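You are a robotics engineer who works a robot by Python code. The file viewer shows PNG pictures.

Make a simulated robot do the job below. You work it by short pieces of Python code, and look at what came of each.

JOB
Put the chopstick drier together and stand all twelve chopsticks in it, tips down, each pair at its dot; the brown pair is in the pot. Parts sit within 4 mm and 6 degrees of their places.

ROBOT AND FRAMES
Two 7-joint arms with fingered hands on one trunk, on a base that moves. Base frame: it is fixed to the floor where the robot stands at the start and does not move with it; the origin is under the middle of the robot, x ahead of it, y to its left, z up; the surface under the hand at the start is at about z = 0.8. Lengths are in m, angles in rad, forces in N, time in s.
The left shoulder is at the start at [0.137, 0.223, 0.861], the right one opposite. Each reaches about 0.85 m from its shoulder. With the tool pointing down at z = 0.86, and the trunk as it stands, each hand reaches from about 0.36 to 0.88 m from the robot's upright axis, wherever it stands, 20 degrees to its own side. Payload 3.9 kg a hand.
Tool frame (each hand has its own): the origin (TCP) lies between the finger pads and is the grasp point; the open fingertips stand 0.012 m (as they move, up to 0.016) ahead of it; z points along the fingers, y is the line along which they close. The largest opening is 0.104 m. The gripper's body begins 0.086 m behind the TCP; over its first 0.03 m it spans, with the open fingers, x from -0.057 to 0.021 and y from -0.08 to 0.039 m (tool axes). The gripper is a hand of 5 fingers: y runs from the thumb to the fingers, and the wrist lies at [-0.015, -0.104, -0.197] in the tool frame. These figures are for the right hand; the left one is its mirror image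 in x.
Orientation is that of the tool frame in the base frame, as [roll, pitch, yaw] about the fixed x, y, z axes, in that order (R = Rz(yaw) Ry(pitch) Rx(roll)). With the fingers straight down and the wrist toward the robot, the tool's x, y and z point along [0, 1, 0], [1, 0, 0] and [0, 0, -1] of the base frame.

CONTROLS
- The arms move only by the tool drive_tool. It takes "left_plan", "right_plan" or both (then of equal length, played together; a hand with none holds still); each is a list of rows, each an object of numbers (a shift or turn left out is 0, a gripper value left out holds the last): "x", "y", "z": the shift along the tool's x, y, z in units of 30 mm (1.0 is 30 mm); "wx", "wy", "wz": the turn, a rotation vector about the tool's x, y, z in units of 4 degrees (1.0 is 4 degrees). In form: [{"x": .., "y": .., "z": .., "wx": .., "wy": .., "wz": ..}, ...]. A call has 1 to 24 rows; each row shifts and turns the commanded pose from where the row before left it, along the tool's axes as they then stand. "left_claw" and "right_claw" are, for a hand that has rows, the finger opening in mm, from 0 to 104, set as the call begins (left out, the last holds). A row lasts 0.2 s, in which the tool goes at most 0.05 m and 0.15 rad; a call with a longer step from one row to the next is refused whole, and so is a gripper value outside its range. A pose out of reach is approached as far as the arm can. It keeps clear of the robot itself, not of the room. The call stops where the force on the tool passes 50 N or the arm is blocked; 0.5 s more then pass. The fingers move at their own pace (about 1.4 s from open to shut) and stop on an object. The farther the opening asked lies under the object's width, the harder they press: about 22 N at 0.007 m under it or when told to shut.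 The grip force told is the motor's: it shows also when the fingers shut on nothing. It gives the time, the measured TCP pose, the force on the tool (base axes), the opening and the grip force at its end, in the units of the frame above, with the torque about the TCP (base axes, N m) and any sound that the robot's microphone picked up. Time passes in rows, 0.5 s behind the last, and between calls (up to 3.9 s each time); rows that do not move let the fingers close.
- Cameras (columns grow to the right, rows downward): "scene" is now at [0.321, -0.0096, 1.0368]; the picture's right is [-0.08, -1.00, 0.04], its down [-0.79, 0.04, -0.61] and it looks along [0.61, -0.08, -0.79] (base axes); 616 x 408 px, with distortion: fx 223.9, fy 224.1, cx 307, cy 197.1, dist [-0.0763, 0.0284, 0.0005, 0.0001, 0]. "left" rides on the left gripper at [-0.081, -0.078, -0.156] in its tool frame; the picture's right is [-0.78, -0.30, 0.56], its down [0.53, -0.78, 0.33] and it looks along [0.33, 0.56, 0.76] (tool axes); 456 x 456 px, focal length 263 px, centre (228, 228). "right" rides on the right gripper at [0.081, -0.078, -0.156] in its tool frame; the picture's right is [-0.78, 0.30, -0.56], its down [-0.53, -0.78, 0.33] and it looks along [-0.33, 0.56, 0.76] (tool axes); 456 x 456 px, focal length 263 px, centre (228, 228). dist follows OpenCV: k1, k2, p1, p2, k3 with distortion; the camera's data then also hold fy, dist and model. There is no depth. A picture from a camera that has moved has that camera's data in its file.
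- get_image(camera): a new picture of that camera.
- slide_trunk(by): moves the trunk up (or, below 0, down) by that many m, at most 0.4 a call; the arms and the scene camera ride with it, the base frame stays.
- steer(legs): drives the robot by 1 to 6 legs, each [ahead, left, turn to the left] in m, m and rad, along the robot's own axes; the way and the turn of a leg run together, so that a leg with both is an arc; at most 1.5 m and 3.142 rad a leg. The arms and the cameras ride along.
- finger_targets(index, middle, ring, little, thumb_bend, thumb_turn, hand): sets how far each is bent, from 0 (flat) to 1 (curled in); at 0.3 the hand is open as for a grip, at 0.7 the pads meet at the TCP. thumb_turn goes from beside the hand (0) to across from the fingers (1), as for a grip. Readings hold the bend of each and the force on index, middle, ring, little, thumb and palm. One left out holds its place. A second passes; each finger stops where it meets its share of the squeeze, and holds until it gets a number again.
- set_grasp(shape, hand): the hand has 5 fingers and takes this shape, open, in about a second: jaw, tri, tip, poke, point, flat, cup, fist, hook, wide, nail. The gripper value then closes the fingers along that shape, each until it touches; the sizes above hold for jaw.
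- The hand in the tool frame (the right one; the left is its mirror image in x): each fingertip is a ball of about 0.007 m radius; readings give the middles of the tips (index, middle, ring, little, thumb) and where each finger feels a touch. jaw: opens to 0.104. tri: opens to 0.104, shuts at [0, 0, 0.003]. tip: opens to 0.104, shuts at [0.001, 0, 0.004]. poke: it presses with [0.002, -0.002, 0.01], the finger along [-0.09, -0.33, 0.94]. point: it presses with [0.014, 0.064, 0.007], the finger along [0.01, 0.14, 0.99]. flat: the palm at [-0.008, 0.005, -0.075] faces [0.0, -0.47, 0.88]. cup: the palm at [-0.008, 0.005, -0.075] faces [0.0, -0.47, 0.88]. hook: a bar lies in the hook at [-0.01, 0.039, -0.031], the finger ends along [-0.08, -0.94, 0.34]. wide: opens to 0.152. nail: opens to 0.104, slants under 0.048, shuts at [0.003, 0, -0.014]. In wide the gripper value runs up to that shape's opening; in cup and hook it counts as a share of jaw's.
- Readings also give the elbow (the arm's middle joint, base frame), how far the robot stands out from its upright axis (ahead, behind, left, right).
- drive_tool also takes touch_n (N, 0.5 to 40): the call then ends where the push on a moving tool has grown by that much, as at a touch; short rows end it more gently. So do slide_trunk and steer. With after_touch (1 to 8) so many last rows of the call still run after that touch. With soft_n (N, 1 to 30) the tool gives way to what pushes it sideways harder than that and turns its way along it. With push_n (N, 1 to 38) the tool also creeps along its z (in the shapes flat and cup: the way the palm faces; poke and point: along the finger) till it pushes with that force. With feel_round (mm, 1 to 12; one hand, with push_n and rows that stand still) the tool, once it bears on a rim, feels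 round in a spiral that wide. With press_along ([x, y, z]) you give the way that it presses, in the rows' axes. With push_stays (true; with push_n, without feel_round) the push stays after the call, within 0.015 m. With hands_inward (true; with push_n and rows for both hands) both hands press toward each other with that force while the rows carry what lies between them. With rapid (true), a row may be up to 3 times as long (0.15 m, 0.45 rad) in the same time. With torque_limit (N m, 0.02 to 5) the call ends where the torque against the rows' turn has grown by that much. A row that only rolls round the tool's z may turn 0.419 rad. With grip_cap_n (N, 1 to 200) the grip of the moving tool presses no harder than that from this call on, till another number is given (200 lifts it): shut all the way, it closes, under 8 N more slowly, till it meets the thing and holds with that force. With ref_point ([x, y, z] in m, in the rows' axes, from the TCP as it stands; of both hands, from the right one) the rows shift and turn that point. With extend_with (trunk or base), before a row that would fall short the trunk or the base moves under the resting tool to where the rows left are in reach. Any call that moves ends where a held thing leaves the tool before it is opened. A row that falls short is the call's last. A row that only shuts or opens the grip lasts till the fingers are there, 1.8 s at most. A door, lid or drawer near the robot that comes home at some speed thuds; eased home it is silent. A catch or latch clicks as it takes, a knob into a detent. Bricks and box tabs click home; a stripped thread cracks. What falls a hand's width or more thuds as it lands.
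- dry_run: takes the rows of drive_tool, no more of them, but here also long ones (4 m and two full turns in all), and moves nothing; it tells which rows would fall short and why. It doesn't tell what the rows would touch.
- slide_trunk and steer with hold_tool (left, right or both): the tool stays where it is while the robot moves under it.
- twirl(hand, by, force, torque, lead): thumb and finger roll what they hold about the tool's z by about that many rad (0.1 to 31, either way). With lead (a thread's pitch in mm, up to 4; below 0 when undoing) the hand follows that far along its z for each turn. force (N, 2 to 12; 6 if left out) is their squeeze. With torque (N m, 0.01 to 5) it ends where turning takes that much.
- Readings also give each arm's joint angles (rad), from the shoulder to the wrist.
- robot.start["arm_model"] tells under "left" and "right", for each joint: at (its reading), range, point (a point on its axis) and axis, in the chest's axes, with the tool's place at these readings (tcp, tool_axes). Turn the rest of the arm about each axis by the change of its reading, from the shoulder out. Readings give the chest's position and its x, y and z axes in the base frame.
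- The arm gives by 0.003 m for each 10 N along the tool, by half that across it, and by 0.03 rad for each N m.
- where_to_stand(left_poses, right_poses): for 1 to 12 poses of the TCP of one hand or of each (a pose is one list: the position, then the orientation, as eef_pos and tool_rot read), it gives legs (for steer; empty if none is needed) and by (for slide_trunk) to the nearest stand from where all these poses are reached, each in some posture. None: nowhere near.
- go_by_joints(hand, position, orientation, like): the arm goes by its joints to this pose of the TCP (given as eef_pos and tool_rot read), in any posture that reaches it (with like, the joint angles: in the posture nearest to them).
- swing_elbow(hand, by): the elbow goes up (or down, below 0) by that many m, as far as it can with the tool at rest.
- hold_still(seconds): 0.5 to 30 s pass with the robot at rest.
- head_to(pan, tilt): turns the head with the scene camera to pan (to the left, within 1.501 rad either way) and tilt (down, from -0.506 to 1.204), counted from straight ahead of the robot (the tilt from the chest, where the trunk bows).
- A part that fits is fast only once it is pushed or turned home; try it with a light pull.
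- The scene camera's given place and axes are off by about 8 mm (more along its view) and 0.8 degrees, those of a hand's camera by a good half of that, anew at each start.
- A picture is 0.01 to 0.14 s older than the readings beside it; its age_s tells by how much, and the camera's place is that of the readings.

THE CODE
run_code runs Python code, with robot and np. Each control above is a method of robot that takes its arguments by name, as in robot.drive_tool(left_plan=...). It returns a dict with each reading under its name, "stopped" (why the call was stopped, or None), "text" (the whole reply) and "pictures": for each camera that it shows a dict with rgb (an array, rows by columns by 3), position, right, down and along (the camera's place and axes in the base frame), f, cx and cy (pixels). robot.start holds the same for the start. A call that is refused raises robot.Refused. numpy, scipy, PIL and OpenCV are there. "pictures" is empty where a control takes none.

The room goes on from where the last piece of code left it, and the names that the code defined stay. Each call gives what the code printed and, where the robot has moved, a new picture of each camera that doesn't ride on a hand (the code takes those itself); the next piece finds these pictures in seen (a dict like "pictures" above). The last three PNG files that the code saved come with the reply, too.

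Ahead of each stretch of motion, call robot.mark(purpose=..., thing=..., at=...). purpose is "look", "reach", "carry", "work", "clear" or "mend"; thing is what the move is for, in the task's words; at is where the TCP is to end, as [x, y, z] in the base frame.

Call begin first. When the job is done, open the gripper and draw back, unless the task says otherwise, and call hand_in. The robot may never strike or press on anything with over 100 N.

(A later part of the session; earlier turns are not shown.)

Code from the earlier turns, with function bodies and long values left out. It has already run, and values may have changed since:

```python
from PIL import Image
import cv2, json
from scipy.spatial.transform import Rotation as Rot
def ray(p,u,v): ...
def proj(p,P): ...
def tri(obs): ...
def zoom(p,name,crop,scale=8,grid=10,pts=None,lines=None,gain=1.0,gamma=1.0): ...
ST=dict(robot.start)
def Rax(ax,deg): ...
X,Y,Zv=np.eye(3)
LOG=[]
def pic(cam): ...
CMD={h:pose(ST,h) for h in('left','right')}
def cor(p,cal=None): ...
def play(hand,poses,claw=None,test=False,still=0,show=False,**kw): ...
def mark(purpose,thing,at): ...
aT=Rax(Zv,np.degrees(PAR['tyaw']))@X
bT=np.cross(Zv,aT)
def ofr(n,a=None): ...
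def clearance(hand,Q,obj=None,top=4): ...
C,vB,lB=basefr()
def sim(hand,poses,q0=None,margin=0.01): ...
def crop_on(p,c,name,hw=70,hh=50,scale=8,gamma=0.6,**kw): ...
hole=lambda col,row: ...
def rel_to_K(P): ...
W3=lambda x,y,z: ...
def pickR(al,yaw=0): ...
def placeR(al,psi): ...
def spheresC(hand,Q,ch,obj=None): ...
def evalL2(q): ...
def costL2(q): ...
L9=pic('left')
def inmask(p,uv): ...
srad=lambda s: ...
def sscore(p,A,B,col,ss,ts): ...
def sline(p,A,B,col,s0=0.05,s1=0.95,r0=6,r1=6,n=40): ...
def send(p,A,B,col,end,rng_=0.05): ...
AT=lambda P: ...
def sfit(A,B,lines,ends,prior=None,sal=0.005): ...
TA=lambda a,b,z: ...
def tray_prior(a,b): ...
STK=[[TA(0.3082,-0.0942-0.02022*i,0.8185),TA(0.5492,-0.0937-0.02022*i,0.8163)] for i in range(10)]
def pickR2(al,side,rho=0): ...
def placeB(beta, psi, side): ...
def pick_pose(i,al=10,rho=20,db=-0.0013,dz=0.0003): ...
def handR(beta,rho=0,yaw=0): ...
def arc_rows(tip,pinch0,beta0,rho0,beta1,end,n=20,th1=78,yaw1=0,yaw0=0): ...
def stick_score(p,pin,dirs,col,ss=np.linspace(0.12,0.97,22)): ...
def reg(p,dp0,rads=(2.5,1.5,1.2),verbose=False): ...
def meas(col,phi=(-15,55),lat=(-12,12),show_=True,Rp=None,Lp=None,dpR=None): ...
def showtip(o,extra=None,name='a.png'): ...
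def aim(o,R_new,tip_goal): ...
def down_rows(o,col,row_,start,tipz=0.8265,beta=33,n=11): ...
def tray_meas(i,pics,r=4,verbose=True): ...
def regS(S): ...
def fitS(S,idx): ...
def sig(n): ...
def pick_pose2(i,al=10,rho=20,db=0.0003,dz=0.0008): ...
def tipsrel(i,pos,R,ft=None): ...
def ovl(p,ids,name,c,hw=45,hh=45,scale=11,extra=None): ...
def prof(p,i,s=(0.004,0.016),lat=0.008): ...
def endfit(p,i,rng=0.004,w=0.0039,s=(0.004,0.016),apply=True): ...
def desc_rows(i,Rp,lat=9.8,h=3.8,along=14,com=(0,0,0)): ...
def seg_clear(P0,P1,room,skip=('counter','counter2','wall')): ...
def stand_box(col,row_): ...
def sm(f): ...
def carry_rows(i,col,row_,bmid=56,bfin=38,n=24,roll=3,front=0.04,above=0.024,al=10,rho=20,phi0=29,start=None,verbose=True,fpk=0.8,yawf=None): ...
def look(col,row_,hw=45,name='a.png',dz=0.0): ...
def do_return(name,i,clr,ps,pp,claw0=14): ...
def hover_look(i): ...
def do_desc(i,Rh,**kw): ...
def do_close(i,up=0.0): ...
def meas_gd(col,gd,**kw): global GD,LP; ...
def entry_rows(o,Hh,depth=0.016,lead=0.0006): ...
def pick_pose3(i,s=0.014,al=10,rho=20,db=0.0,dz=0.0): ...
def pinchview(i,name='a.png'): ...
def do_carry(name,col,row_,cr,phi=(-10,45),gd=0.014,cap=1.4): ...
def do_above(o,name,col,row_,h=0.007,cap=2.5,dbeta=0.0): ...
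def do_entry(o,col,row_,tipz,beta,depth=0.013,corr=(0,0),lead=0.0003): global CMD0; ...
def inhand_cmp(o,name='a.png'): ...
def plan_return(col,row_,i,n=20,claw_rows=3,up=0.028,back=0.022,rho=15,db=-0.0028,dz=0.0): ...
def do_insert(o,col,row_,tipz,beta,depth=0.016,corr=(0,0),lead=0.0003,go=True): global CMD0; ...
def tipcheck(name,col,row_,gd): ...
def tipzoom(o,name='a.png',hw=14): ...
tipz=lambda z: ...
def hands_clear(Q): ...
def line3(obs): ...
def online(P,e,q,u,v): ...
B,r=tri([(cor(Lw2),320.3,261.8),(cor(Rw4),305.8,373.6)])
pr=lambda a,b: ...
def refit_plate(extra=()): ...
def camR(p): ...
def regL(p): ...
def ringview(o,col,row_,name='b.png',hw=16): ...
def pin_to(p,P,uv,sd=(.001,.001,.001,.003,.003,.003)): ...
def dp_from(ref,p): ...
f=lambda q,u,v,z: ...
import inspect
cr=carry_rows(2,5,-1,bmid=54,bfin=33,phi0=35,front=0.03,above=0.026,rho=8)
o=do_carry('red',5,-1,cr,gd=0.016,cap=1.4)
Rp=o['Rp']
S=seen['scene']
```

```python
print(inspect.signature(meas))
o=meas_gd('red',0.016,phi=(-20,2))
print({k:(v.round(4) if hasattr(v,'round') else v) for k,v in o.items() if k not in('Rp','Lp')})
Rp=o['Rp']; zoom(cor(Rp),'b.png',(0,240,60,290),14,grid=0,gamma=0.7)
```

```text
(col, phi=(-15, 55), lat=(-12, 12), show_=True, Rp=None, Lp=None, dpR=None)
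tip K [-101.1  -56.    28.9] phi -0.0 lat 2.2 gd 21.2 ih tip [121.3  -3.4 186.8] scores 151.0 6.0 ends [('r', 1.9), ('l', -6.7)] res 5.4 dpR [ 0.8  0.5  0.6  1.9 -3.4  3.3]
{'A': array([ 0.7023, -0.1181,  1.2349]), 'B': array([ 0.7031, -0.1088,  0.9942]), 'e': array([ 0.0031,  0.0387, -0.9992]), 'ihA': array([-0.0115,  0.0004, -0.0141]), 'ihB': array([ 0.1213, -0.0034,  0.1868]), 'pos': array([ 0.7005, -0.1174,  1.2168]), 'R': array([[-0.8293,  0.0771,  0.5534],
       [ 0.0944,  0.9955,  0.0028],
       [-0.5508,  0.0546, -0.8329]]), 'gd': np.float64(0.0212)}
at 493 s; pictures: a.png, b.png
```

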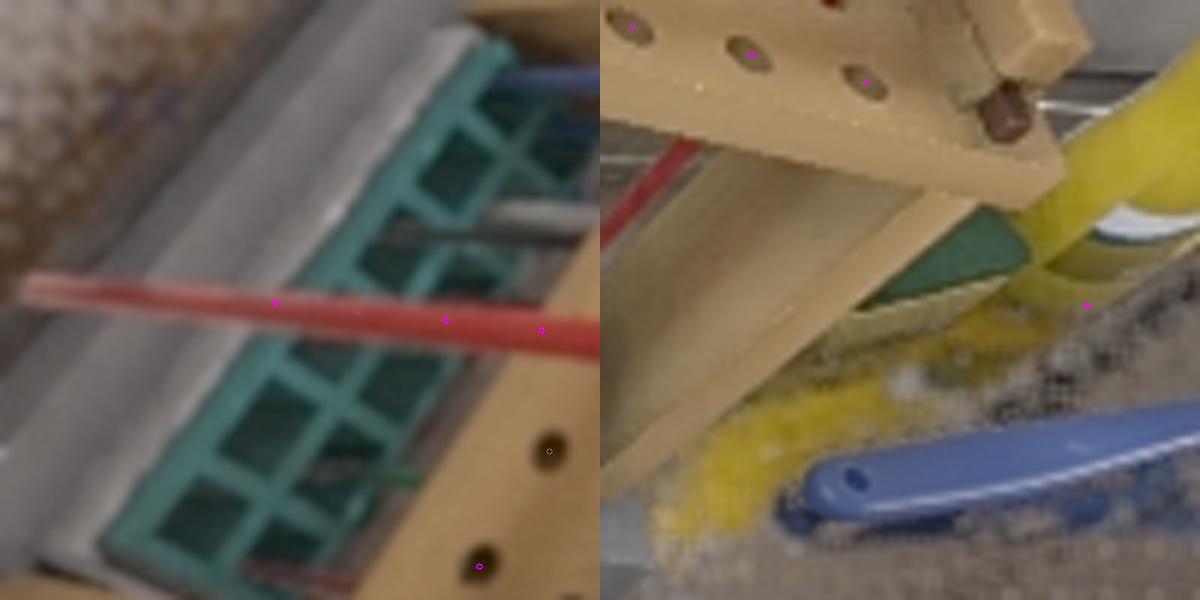

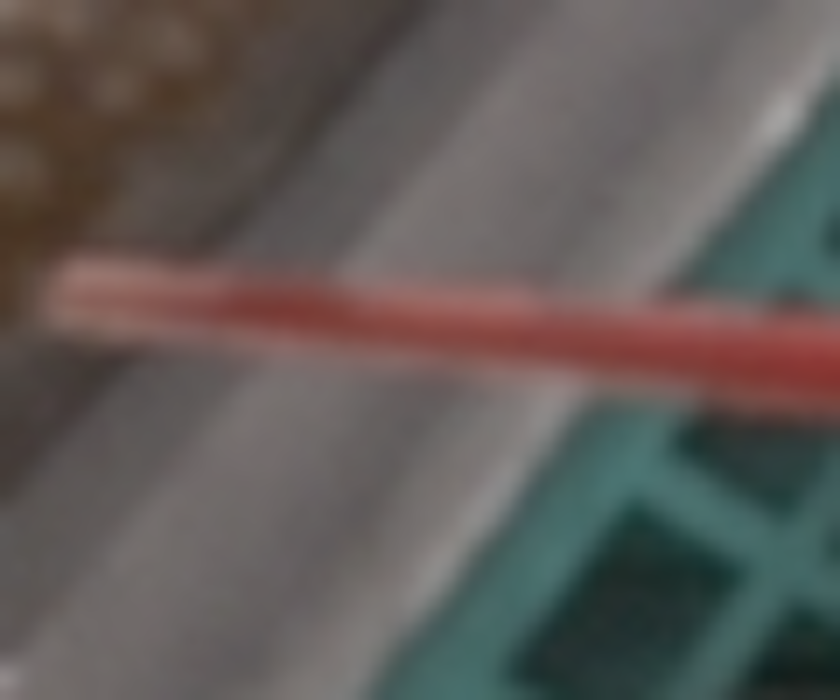

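```python
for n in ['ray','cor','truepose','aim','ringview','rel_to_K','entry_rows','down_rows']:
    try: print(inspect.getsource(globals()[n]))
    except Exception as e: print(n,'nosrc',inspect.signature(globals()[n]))
Rp=o['Rp']; print(Rp.get('dp'))
c=cor(Rp); pos,R=o['pos'],o['R']
ft=np.array(ST['right_fingertips']); mid=(ft[0]+ft[4])/2; P=pos+R@mid
r=ray(c,(3.2,261.3)); print(r)
```

```text
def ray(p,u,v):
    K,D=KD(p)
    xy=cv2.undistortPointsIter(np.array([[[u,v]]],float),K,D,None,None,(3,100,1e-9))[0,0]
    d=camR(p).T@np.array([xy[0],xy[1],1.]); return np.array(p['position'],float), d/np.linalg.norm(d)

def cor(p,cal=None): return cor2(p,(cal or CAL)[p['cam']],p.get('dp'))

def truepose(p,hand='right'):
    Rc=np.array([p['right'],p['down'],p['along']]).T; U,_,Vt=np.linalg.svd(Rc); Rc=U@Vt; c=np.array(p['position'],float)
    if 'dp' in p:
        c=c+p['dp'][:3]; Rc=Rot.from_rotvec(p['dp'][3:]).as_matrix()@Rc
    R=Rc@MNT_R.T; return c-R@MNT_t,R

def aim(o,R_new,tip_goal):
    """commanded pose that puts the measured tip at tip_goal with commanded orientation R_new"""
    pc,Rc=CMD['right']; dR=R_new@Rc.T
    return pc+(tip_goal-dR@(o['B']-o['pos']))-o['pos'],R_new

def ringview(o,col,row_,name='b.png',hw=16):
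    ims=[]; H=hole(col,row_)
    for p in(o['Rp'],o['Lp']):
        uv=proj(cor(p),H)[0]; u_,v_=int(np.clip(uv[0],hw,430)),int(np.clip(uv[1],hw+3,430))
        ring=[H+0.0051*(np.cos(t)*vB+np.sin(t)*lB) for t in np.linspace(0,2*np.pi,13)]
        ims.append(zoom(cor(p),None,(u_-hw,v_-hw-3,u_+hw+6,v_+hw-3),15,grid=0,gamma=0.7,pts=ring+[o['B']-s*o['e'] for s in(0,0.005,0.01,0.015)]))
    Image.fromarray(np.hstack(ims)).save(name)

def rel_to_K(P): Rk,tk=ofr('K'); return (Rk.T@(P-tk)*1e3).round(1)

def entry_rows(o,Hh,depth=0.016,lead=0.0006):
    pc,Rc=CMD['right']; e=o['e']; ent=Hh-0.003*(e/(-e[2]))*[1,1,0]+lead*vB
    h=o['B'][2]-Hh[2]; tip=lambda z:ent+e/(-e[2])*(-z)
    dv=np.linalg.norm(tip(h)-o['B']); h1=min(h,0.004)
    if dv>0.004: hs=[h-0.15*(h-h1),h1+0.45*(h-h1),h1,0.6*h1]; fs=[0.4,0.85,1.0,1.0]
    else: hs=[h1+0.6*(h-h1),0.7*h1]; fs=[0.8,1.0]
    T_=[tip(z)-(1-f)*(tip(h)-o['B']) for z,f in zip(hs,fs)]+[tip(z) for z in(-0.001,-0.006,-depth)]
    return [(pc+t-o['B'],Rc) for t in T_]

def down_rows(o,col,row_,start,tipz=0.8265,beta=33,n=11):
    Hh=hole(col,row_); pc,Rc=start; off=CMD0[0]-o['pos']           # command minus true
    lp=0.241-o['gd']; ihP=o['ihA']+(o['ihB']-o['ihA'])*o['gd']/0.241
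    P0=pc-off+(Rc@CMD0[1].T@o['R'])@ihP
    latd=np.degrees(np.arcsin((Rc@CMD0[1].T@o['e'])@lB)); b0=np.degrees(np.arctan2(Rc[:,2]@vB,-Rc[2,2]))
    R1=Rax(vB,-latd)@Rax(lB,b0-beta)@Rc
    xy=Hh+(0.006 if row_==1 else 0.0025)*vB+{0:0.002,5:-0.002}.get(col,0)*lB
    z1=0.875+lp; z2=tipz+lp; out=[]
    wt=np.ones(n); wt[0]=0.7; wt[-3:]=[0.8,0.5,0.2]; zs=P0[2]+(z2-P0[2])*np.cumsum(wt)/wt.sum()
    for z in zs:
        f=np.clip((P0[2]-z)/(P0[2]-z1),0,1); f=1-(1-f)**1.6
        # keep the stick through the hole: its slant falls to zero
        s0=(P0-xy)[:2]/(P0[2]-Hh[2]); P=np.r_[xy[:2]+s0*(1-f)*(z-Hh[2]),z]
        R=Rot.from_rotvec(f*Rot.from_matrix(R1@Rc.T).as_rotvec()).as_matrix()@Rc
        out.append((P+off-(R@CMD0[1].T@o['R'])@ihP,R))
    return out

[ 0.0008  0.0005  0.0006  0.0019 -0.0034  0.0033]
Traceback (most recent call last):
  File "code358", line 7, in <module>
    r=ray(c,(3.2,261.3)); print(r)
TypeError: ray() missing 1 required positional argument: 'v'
at 493 s; pictures: none, as the robot has not moved
```

```python
def tip_by_len(o,uv,gd):
    c=cor(o['Rp']); pos,R=o['pos'],o['R']
    ft=np.array(ST['right_fingertips']); mid=(ft[0]+ft[4])/2; P=pos+R@mid
    c0,dv=ray(c,*uv); L=0.241-gd; w=c0-P; b=w@dv; disc=b*b-(w@w-L*L)
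    t=-b+np.sqrt(disc); B=c0+t*dv; e=(B-P)/L; A=P-gd*e
    o2=dict(o); o2.update(A=A,B=B,e=e,ihA=R.T@(A-pos),ihB=R.T@(B-pos),gd=gd)
    print('tip K',rel_to_K(B),'phi',np.degrees(np.arctan2(e@vB,-e[2])).round(1),'lat',np.degrees(np.arcsin(e@lB)).round(1),'ihA',o2['ihA'].round(4))
    return o2
for gd in (0.012,0.016,0.02): o2=tip_by_len(o,(3.2,261.3),gd)
o2=tip_by_len(o,(3.2,261.3),0.016)
print(proj(cor(o['Rp']),o2['A']), 'seen end at', 190+548/10, 240+420/10)
S=pic('scene'); 
try: regS(S)
except Exception as e: print(e)
crop_on(S,o2['B'],'a.png',hw=40,hh=50,scale=9,gamma=0.7,pts=[o2['B']-s*o2['e'] for s in(0,0.03,0.06,0.09)])
```

```text
tip K [-131.6  -73.8   27.9] phi -7.7 lat -2.1 ihA [-0.0077  0.0003 -0.0054]
tip K [-133.3  -74.7   32.3] phi -8.2 lat -2.4 ihA [-0.0105  0.0008 -0.0083]
tip K [-135.1  -75.7   36.6] phi -8.9 lat -2.7 ihA [-0.0133  0.0013 -0.0112]
tip K [-133.3  -74.7   32.3] phi -8.2 lat -2.4 ihA [-0.0105  0.0008 -0.0083]
[[248.5206 285.4275]] seen end at 244.8 282.0
at 493 s; pictures: a.png
```

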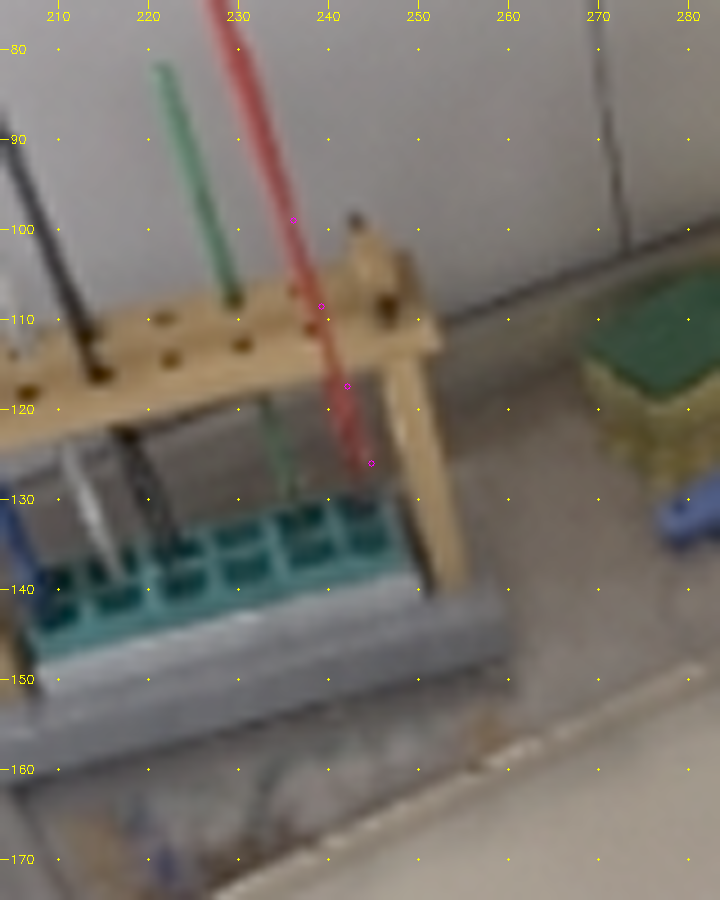

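```python
o2=tip_by_len(o,(3.2,261.3),0.014)
o=do_above(o2,'red',5,-1,h=0.011,cap=2.5,dbeta=8.0)
```

```text
tip K [-132.5  -74.3   30.1] phi -7.9 lat -2.3 ihA [-0.0091  0.0006 -0.0069]
t 494.9 stopped None pos [ 0.7896 -0.12    1.2037] err [-0.0005  0.0017 -0.0006] rot err [-0.005  0.002  0.002] F [-1.0, 0.0, -0.2] T [0.0, -0.01, 0.0] open 0.001 grip 3.0
   q [1.203, 0.613, -0.251, 1.101, 0.988, -1.363, -1.306] elbow [0.424, -0.2921, 1.1882] ff [2.1, 0.0, 0.0, 0.1, 2.1, 0.0]
   >> right joints allow a turn about the tool's z of: [3.665, -0.873]
tip K [  2.1 -55.7   7.1] phi 3.7 lat 1.1 gd 10.4 ih tip [139.9  -6.8 187.1] scores 170.0 31.0 ends [('l', 4.1)] res 1.5 dpR [ 0.9  0.7  1.1  1.9 -3.1  0.8]
hole K [-13.9 -70.4]
at 495 s; pictures: scene, a.png, b.png
```

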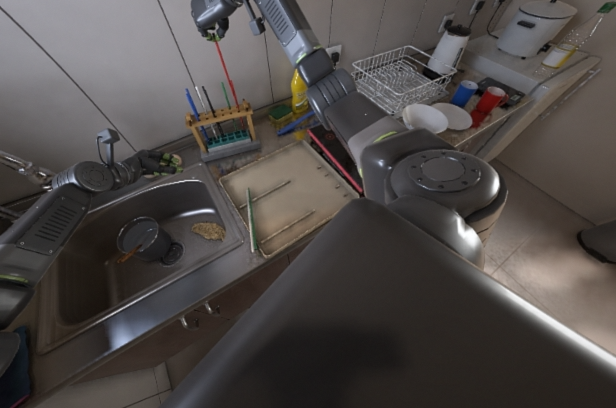

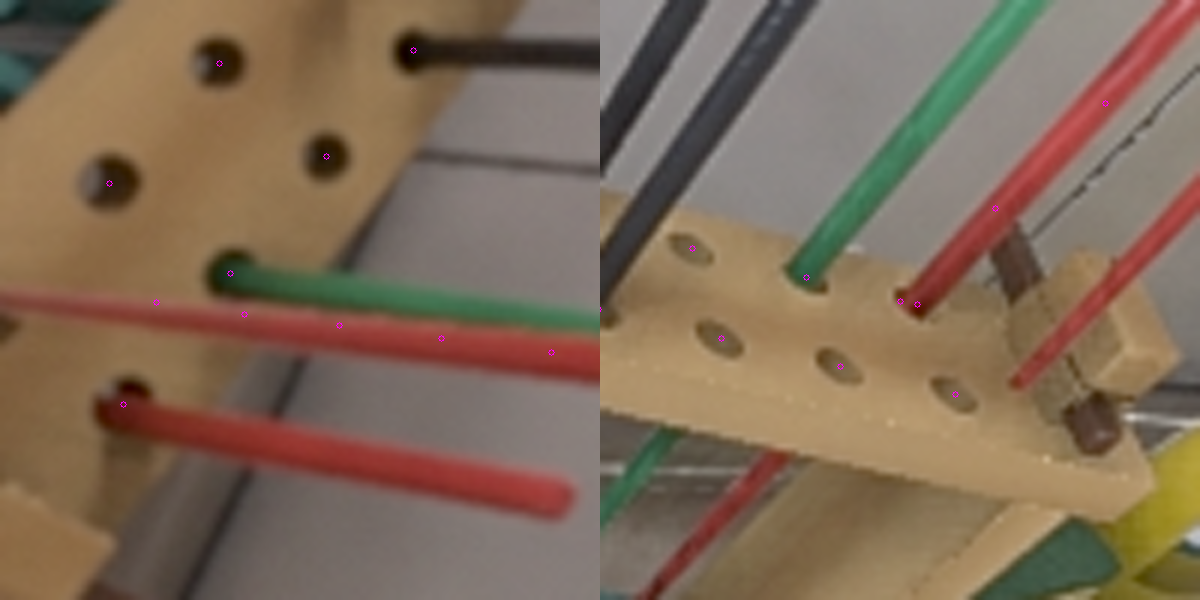

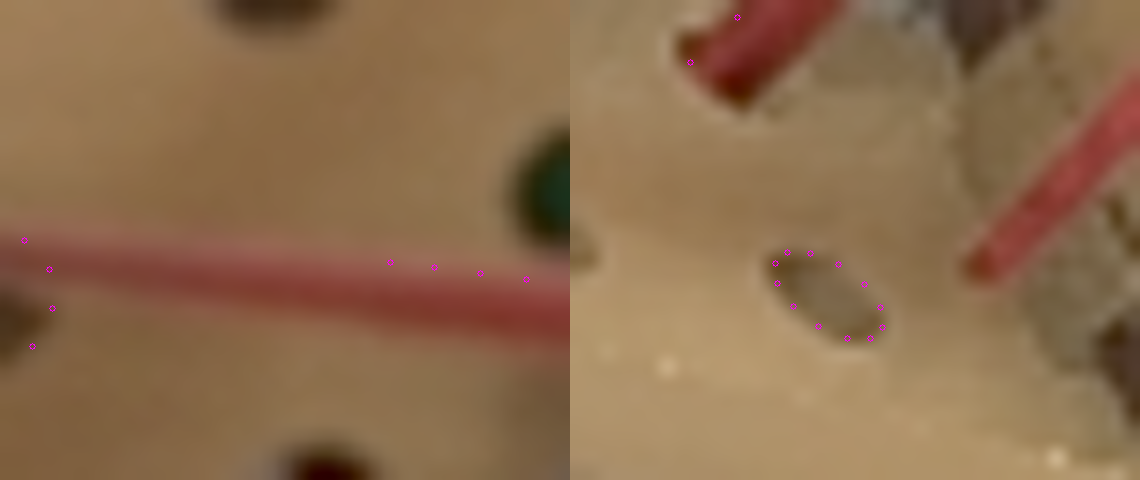

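```python
H=hole(5,-1); Rp,Lp=o['Rp'],o['Lp']
print(proj(cor(Lp),H),proj(cor(Rp),H))
zoom(cor(Lp),'a.png',(385,110,456,165),12,grid=5,gamma=0.7)
zoom(cor(Rp),'b.png',(0,245,230,305),5,grid=10,gamma=0.7)
```

```text
[[398.7602 145.1876]] [[ -2.7713 259.8348]]
at 495 s; pictures: a.png, b.png
```

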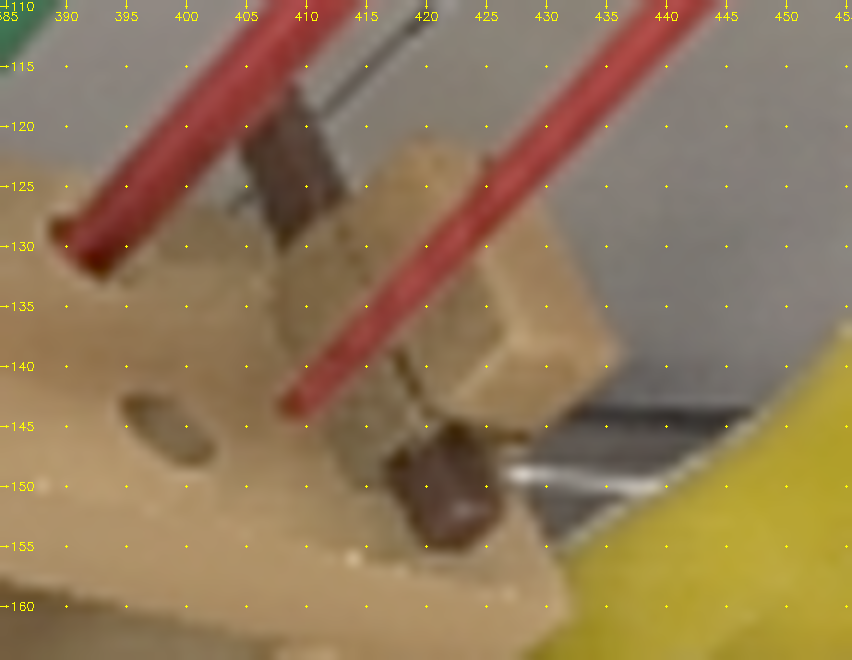

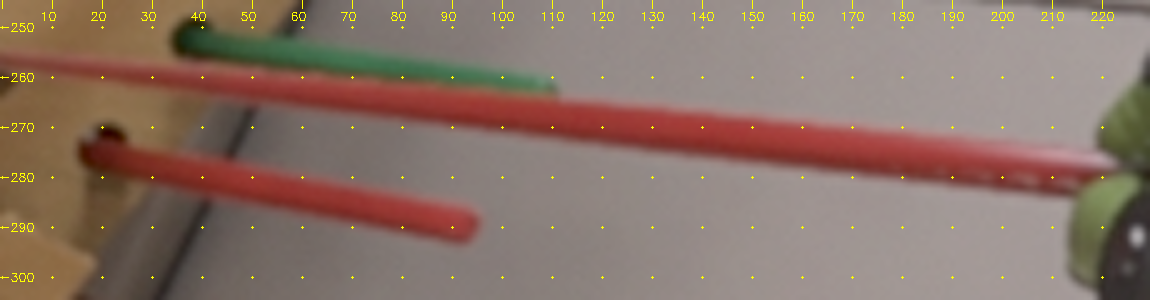

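```python
def man_meas(o,Ltip,Lline,Rl0,Rl1):
    Rp,Lp=o['Rp'],o['Lp']; cR,cL=cor(Rp),cor(Lp); pos,R=o['pos'],o['R']
    o1,d1=ray(cR,*Rl0); _,d2=ray(cR,*Rl1); n=np.cross(d1,d2); n/=np.linalg.norm(n)
    def hit(uv):
        c,dv=ray(cL,*uv); return c+dv*((o1-c)@n)/(dv@n)
    B=hit(Ltip); B2=hit(Lline); ft=np.array(ST['right_fingertips']); P=pos+R@((ft[0]+ft[4])/2)
    e=(B-P)/np.linalg.norm(B-P); e2=(B-B2)/np.linalg.norm(B-B2); gd=0.241-np.linalg.norm(B-P); A=B-0.241*e
    print('angle ray/plane',np.degrees(np.arcsin(abs(ray(cL,*Ltip)[1]@n))).round(1),'pinch off plane mm',((P-o1)@n*1e3).round(1))
    print('tip K',rel_to_K(B),'phi',np.degrees(np.arctan2(e@vB,-e[2])).round(1),np.degrees(np.arctan2(e2@vB,-e2[2])).round(1),'lat',np.degrees(np.arcsin(e@lB)).round(1),np.degrees(np.arcsin(e2@lB)).round(1),'gd',round(gd*1e3,1))
    o2=dict(o); o2.update(A=A,B=B,e=e,ihA=R.T@(A-pos),ihB=R.T@(B-pos),gd=gd); print('ihB',o2['ihB'].round(4)); return o2
om=man_meas(o,(408.6,143.7),(441.5,110),(0,256.7),(210,277.8))
print('hole',rel_to_K(H))
m=sline(cor(o['Rp']),om['A'],om['B'],'red',0.15,0.85,3,3); print(m and (m['uv'],m['off'],m['score']))
m=sline(cor(o['Lp']),om['A'],om['B'],'red',0.8,0.98,3,3); print(m and (m['uv'],m['off'],m['score']))
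ringview(om,5,-1)
```

```text
angle ray/plane 58.3 pinch off plane mm 2.1
tip K [-23.1 -70.9  17.4] phi -2.6 -1.3 lat -2.7 -2.6 gd 14.2
ihB [ 0.1559 -0.0215  0.167 ]
hole [-13.9 -70.4   6.2]
(array([[196.9704, 286.232 ],
       [ 20.1667, 262.814 ]]), (np.float64(-1.5), np.float64(1.0)), 1.2205162203835145)
(array([[446.431, 104.045],
       [414.662, 137.854]]), (np.float64(-3.9), np.float64(-3.7)), 5.091885426180816)
at 495 s; pictures: b.png
```

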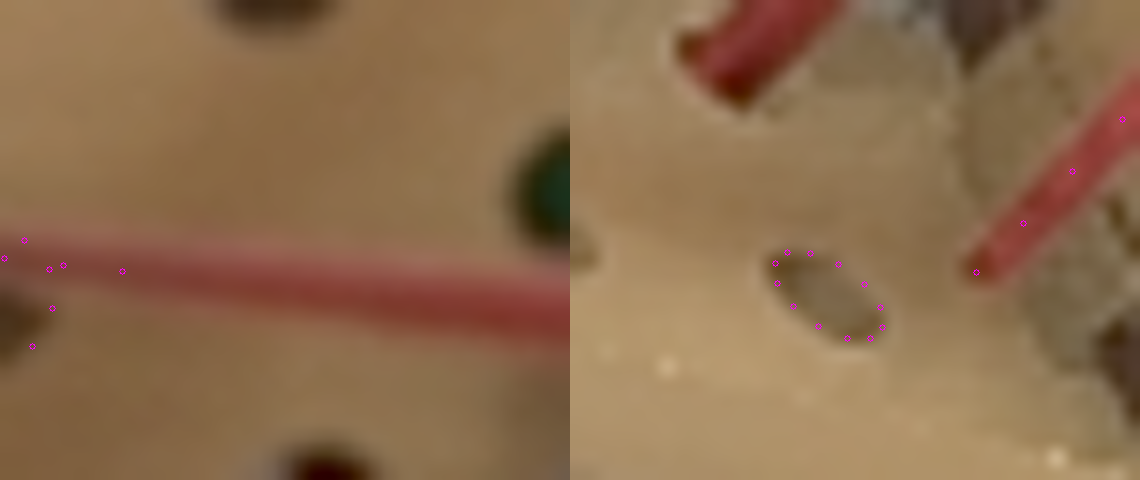

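```python
mark('carry','red chopstick',hole(5,-1)+[0,0,0.107])
o=om
dn=do_entry(o,5,-1,tipz=0.846,beta=36)
```

```text
err 0.0 q end [ 0.97  0.61 -0.17  1.03  1.08 -1.2  -1.43] end [ 0.791  -0.134   1.0741] [(0.004, 's5b', 'hand0', 0), (0.014, 's4b', 'hand0', 0), (0.05, 's2f', 'hand1', 0)]
16 rows: every row is in reach
t 496.7 stopped None pos [ 0.7982 -0.1213  1.1803] err [-0.0009  0.001   0.0001] rot err [-0.005  0.003  0.001] F [-0.6, 0.0, 0.2] T [0.02, 0.0, -0.01] open 0.001 grip 2.7
   q [1.169, 0.607, -0.248, 1.068, 0.993, -1.314, -1.346] elbow [0.4229, -0.2902, 1.176] ff [2.1, 0.1, 0.0, 0.0, 2.1, 0.0]
   >> right joints allow a turn about the tool's z of: [3.491, -0.873]
at 497 s; pictures: scene, b.png, a.png
```

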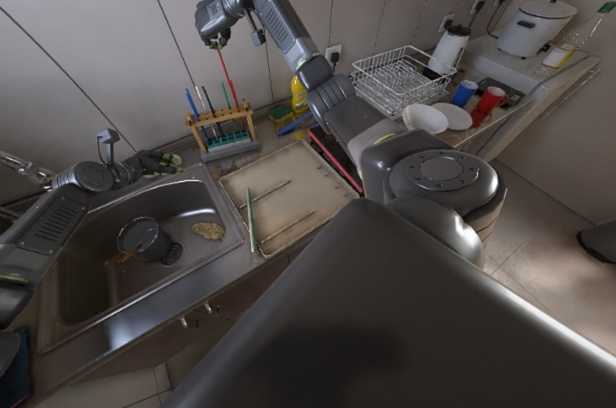

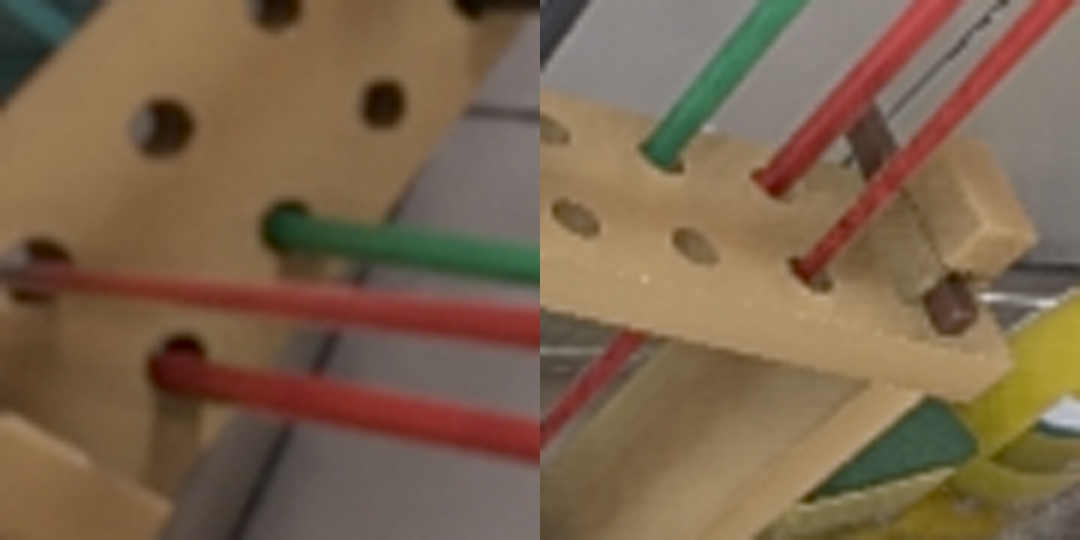

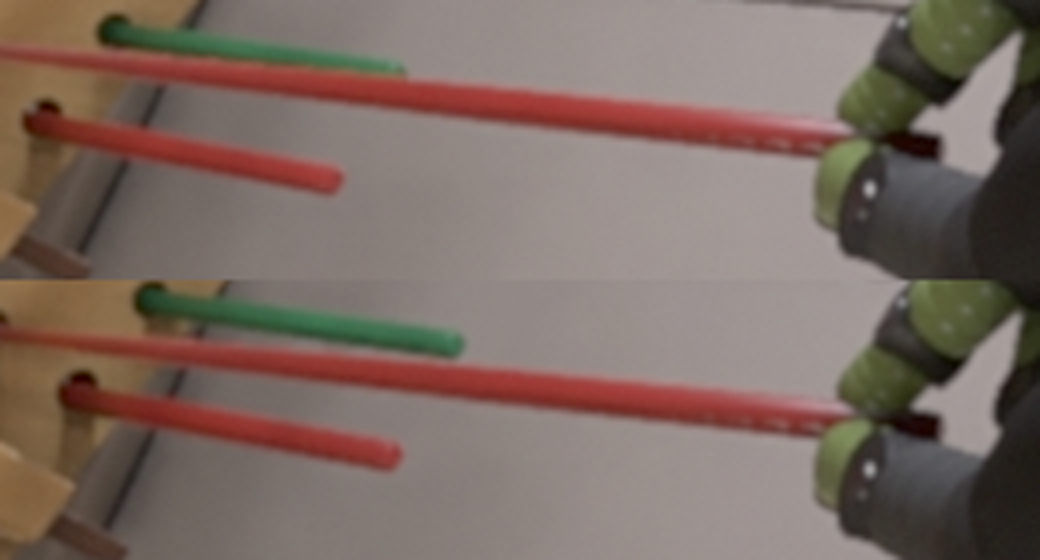

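```python
d=play('right',dn); Rp,Lp=look(5,-1,hw=100,dz=-0.04,name='b.png')
print(ST['right_fingertips'][0],ST['right_fingertips'][4],d.get('right_touch'))
Lp['dp']=L9['dp'].copy()
crop_on(Lp,np.r_[H[:2],0.86],'a.png',hw=35,hh=28,scale=12,gamma=0.6,pts=[np.r_[H[:2],0.855],np.r_[hole(5,1)[:2],0.855]])
```

```text
t 498.9 stopped None pos [ 0.7888 -0.1324  1.0732] err [-0.0022  0.0016 -0.0009] rot err [-0.005 -0.004 -0.002] F [-0.9, 0.1, 0.8] T [-0.02, -0.01, -0.01] open 0.0011 grip 2.5
   q [0.949, 0.614, -0.175, 1.066, 1.073, -1.206, -1.412] elbow [0.3954, -0.3016, 1.1251] ff [1.3, 0.0, 0.1, 0.0, 1.4, 0.0]
   >> right joints allow a turn about the tool's z of: [3.665, -0.873]
[0.0011, 0.0058, 0.0035] [-0.0003, -0.0069, 0.0019] [[0.0021, 0.0033, 0.004], None, None, None, [0.0001, -0.0034, 0.0034]]
at 499 s; pictures: scene, b.png, a.png
```

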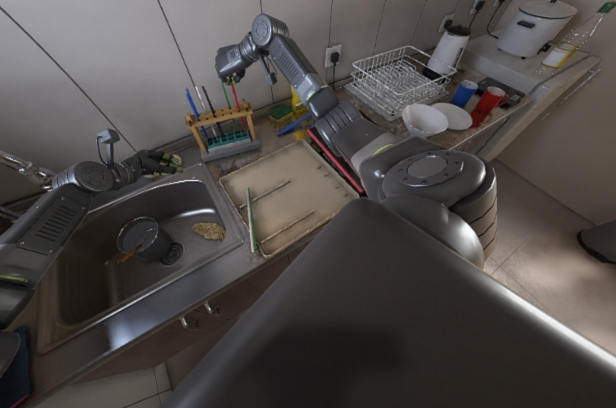

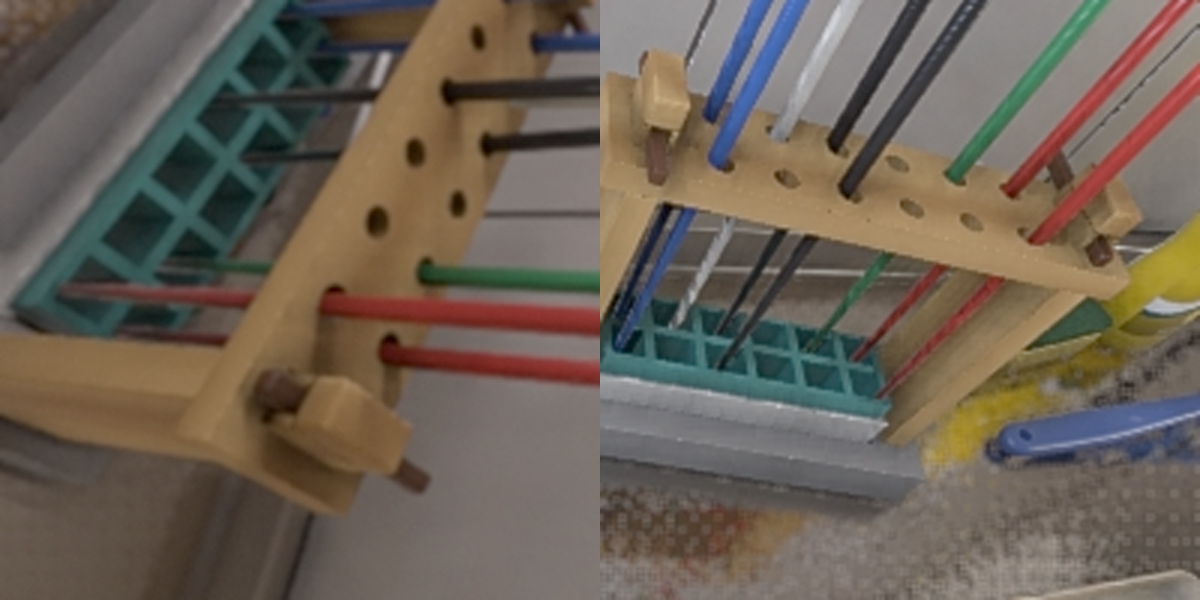

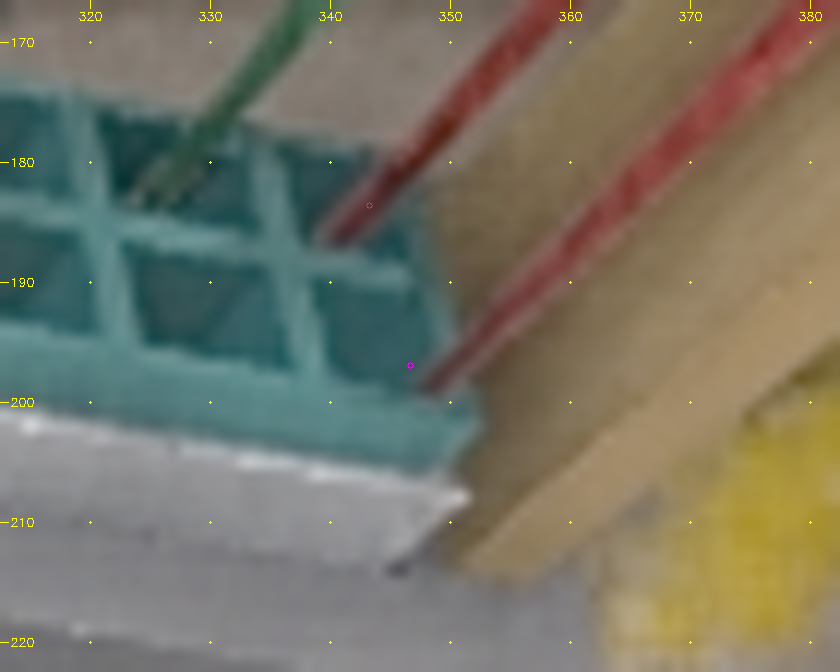

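```python
uvH=proj(cor(Rp),H-0.04*Zv)[0]; print(uvH)
zoom(cor(Rp),'a.png',(5,225,65,275),14,grid=5,gamma=0.6)
zoom(cor(Rp),'b.png',(190,240,290,320),8,grid=0,gamma=0.55)
```

```text
[ 78.5966 272.4762]
at 499 s; pictures: a.png, b.png
```

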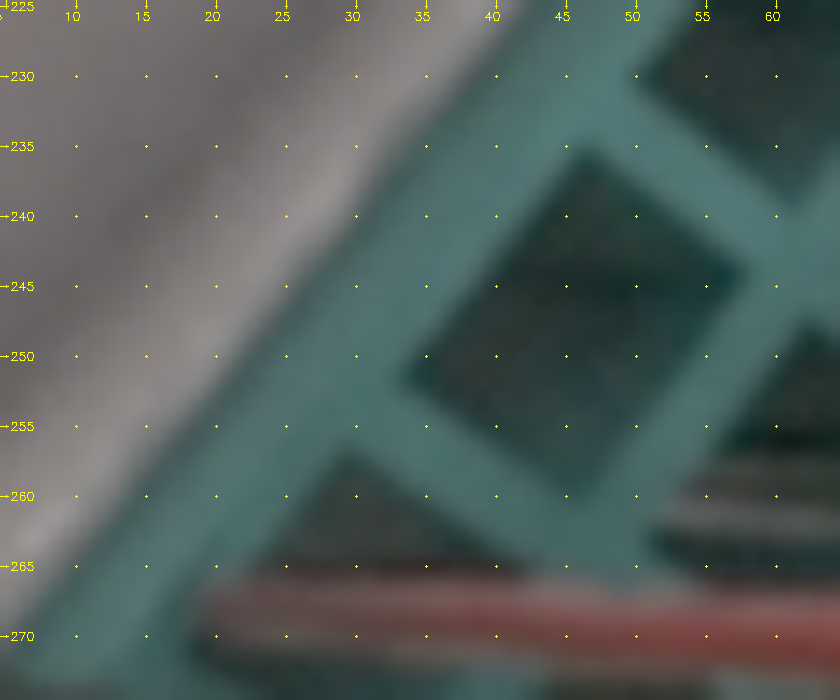

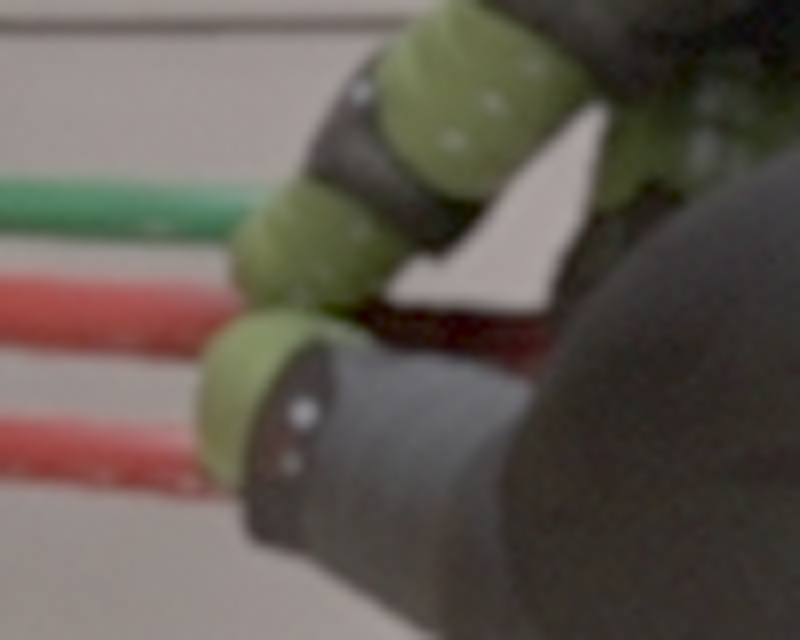

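```python
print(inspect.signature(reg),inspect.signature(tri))
oo=meas_gd('red',0.024,phi=(-8,8),lat=(-5,5),show_=False)
Rp2,Lp2=oo['Rp'],oo['Lp']
print(Rp2.get('dp'),Lp2.get('dp'))
zoom(cor(Rp2),'a.png',(0,245,60,295),14,grid=5,gamma=0.6,pts=[np.r_[H[:2],0.855]+0.011*(sa*vB+sb*lB) for sa in(-1,1) for sb in(-1,1)]+[oo['B']])
crop_on(Lp2,np.r_[H[:2],0.86],'b.png',hw=25,hh=20,scale=16,gamma=0.6,pts=[np.r_[H[:2],0.855]+0.011*(sa*vB+sb*lB) for sa in(-1,1) for sb in(-1,1)]+[oo['B']])
```

```text
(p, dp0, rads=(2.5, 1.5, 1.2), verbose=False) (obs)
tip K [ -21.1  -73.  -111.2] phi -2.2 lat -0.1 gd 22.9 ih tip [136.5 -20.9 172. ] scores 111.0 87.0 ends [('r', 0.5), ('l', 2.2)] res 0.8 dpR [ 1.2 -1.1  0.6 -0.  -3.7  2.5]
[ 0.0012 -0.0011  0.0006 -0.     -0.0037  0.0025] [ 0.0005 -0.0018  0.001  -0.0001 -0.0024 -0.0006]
at 499 s; pictures: a.png, b.png
```

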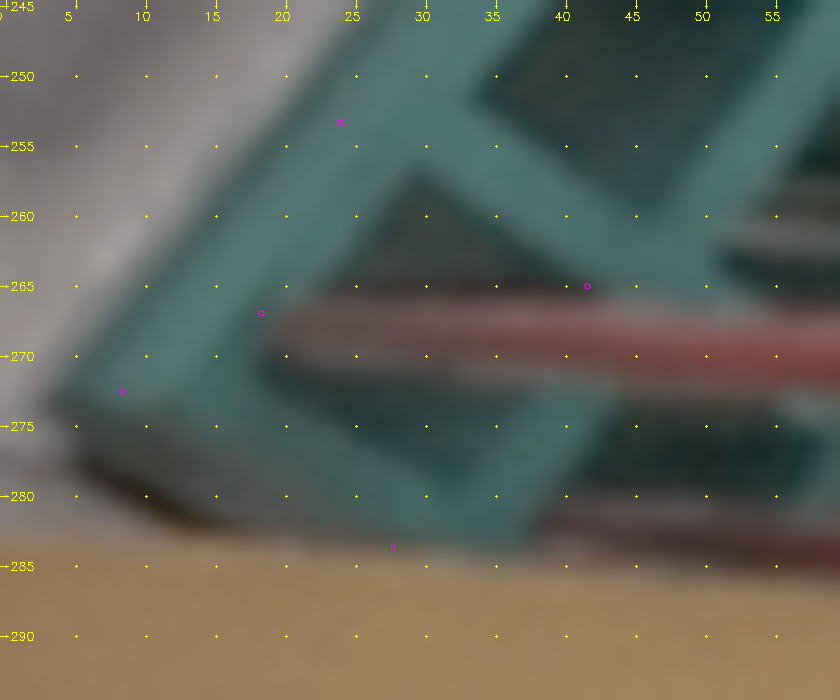

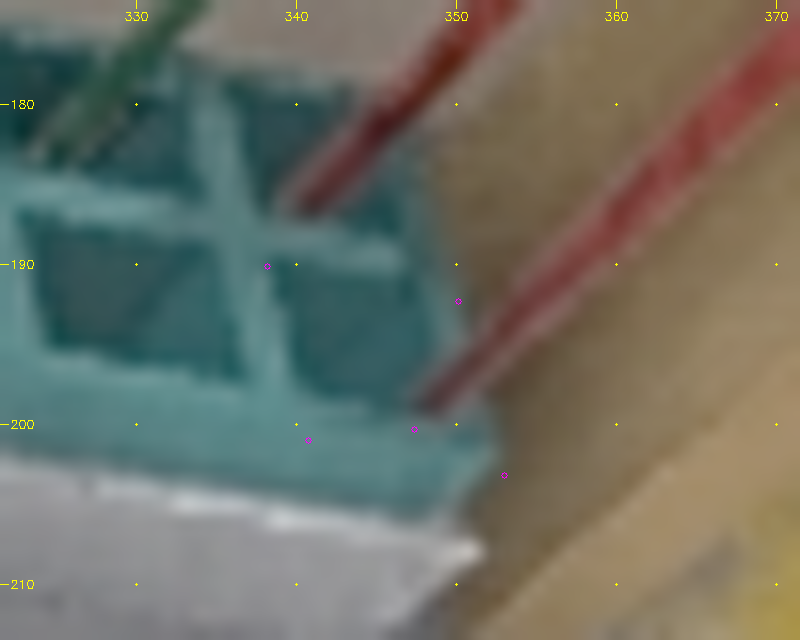

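```python
cR,cL=cor(Rp2),cor(Lp2)
def tri2(a,ua,b,ub):
    o1,d1=ray(a,*ua); o2,d2=ray(b,*ub); t=np.linalg.lstsq(np.c_[d1,-d2],o2-o1,rcond=None)[0]; p1=o1+t[0]*d1; p2=o2+t[1]*d2; return (p1+p2)/2,np.linalg.norm(p1-p2)*1e3
for nm,ur,ul in [('FL',(29.5,256.7),(340.3,197.8)),('FR',(17.3,271),(349.3,199.3)),('BR',(32.7,279.7),(346.7,190.8)),('BL',(43,265.5),(338.5,189.2)),('tip',(19,268.3),(347.8,199.2))]:
    P,er=tri2(cR,ur,cL,ul); print(nm,rel_to_K(P),P.round(4),round(er,1))
print(rel_to_K(H), 'pinch',rel_to_K(oo['A']+oo['gd']*oo['e']))
```

```text
FL [ -19.3  -59.7 -103.9] [ 0.785  -0.1187  0.8556] 0.3
FR [ -19.1  -76.5 -104.4] [ 0.7838 -0.1354  0.855 ] 0.7
BR [  -1.2  -76.1 -104.9] [ 0.8017 -0.1365  0.8546] 0.2
BL [  -2.4  -59.7 -103.4] [ 0.8018 -0.12    0.8562] 0.0
tip [ -19.5  -73.7 -104.4] [ 0.7837 -0.1325  0.855 ] 0.7
[-13.9 -70.4   6.2] pinch [-11.8 -71.8 113. ]
at 499 s; pictures: none, as the robot has not moved
```

```python
Btip,_=tri2(cR,(19,268.3),cL,(347.8,199.2))
o3=dict(oo); o3['B']=Btip
pc,Rc=CMD['right']; Rk,tk=ofr('K')
goal=Btip+Rk@np.array([0.008,0.0045,0]); dR=Rax(vB,1.3)@Rax(lB,-3.35)
e0=oo['e']; print('e after',(Rk.T@(dR@e0)).round(3),'before',(Rk.T@e0).round(3))
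rv=Rot.from_matrix(dR).as_rotvec()
rows=[aim(o3,Rot.from_rotvec(f*rv).as_matrix()@Rc,Btip+f*(goal-Btip)+z*Zv) for f,z in((0,0.003),(0.35,0.005),(0.85,0.005),(1,0.003),(1,-0.003),(1,-0.007))]
Q,e_=sim('right',rows); print(e_.max(),clearance('right',Q[-1:],None,3),rows[-1][0]-pc)
```

```text
e after [ 0.016  0.017 -1.   ] before [-0.042 -0.005 -0.999]
9.355844645946343e-16 [(0.007, 's5b', 'hand0', 0), (0.017, 's4b', 'hand0', 0), (0.048, 's2f', 'hand1', 0)] [-0.0049 -0.0001 -0.007 ]
at 499 s; pictures: none, as the robot has not moved
```

```python
mark('mend','red chopstick',rows[-1][0])
d=play('right',rows); print(d.get('right_touch'))
Rp=pic('right'); Lp=pic('left'); Lp['dp']=Lp2['dp'].copy()
uv=proj(cor(Rp),np.r_[H[:2],0.855])[0]; u0=int(max(0,uv[0]-30)); v0=int(uv[1]-25)
a=zoom(cor(Rp),None,(u0,v0,u0+60,v0+50),10,grid=0,gamma=0.6); b=zoom(cor(Lp),None,(320,170,380,220),10,grid=0,gamma=0.6); c=zoom(cor(Rp),None,(205,255,265,305),10,grid=0,gamma=0.6)
Image.fromarray(np.hstack([a,b,c])).save('a.png')
```

```text
t 500.7 stopped None pos [ 0.785  -0.1343  1.0663] err [-0.0011 -0.0002 -0.0008] rot err [ 0.001  0.002 -0.002] F [0.2, 0.1, -0.1] T [0.02, 0.05, 0.01] open 0.0011 grip 2.5
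   q [0.869, 0.623, -0.14, 1.141, 1.091, -1.145, -1.426] elbow [0.3873, -0.3128, 1.1049] ff [1.3, 0.0, 0.0, 0.0, 1.3, 0.0]
   >> right joints allow a turn about the tool's z of: [2.094, -1.396]
[[0.0014, 0.0049, 0.0043], None, None, None, [-0.0002, -0.0028, 0.0026]]
at 501 s; pictures: scene, a.png
```

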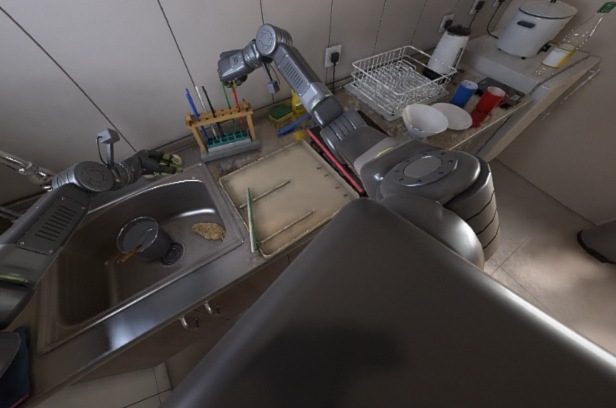

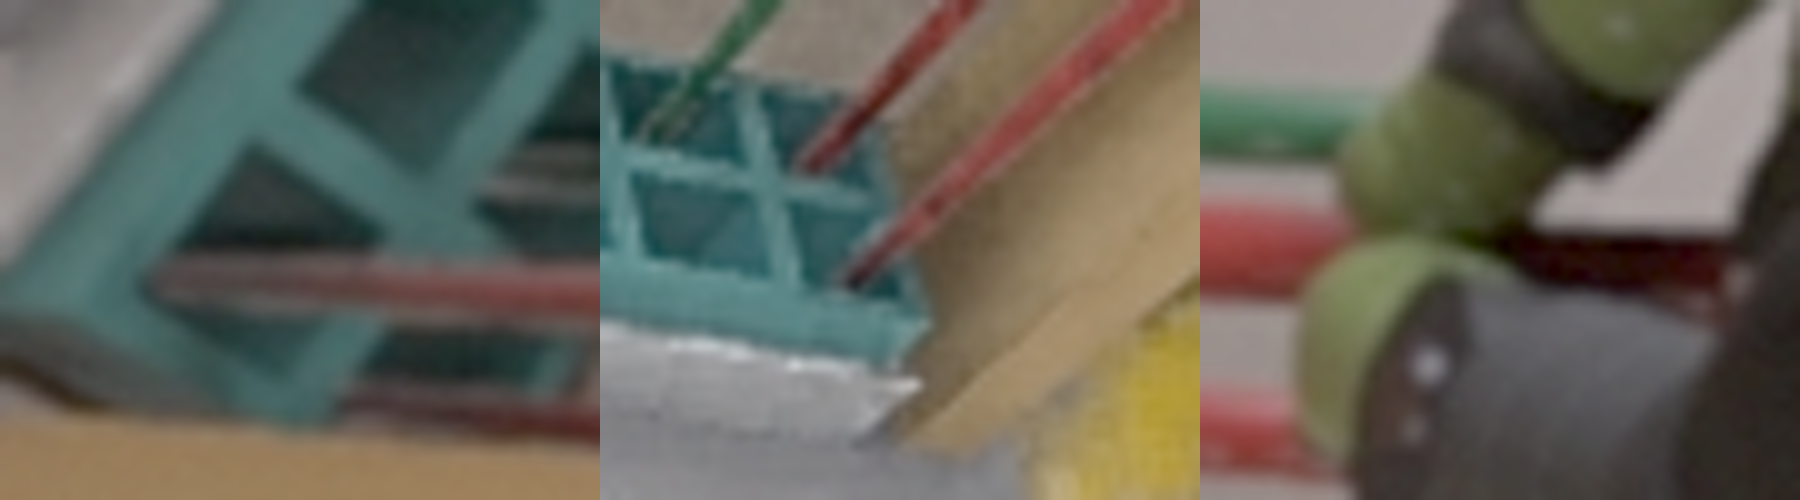

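```python
oo=meas_gd('red',0.024,phi=(-5,8),lat=(-4,5),show_=False)
print(u0,v0)
P,er=tri2(cor(oo['Rp']),(u0+14.8,v0+27.3),cor(oo['Lp']),(344.2,198.4)); print(rel_to_K(P),er)
Lp=oo['Lp']; crop_on(Lp,TA(0.50,-0.13,0.82),'a.png',hw=60,hh=60,scale=7,gamma=0.8)
S=pic('scene'); regS(S); crop_on(S,TA(0.42,-0.11,0.82),'b.png',hw=45,hh=45,scale=10,gamma=0.8)
for k in (0,1): print(STK[k],AT(STK[k][0]),AT(STK[k][1]))
print(aT,bT,vB,lB)
```

```text
tip K [ -13.5  -70.9 -117.5] phi 1.2 lat 0.8 gd 24.0 ih tip [135.8 -23.6 170.6] scores 93.0 95.0 ends [('r', -1.7), ('l', 2.2)] res 1.8 dpR [ 1.5 -0.1  1.   1.1 -1.9  4.2]
0 243
[ -14.2  -72.6 -110.5] 1.3725645610981116
[array([ 0.3292, -0.014 ,  0.833 ]), array([ 0.5612, -0.0606,  0.814 ])] [ 0.3238 -0.0609  0.833 ] [ 0.5468 -0.1402  0.814 ]
[array([ 0.334 , -0.0237,  0.831 ]), array([ 0.5674, -0.07  ,  0.814 ])] [ 0.3272 -0.0711  0.831 ] [ 0.5516 -0.1503  0.814 ]
[0.9897 0.1429 0.    ] [-0.1429  0.9897  0.    ] [ 0.9968 -0.0805  0.    ] [0.0805 0.9968 0.    ]
at 501 s; pictures: a.png, b.png
```

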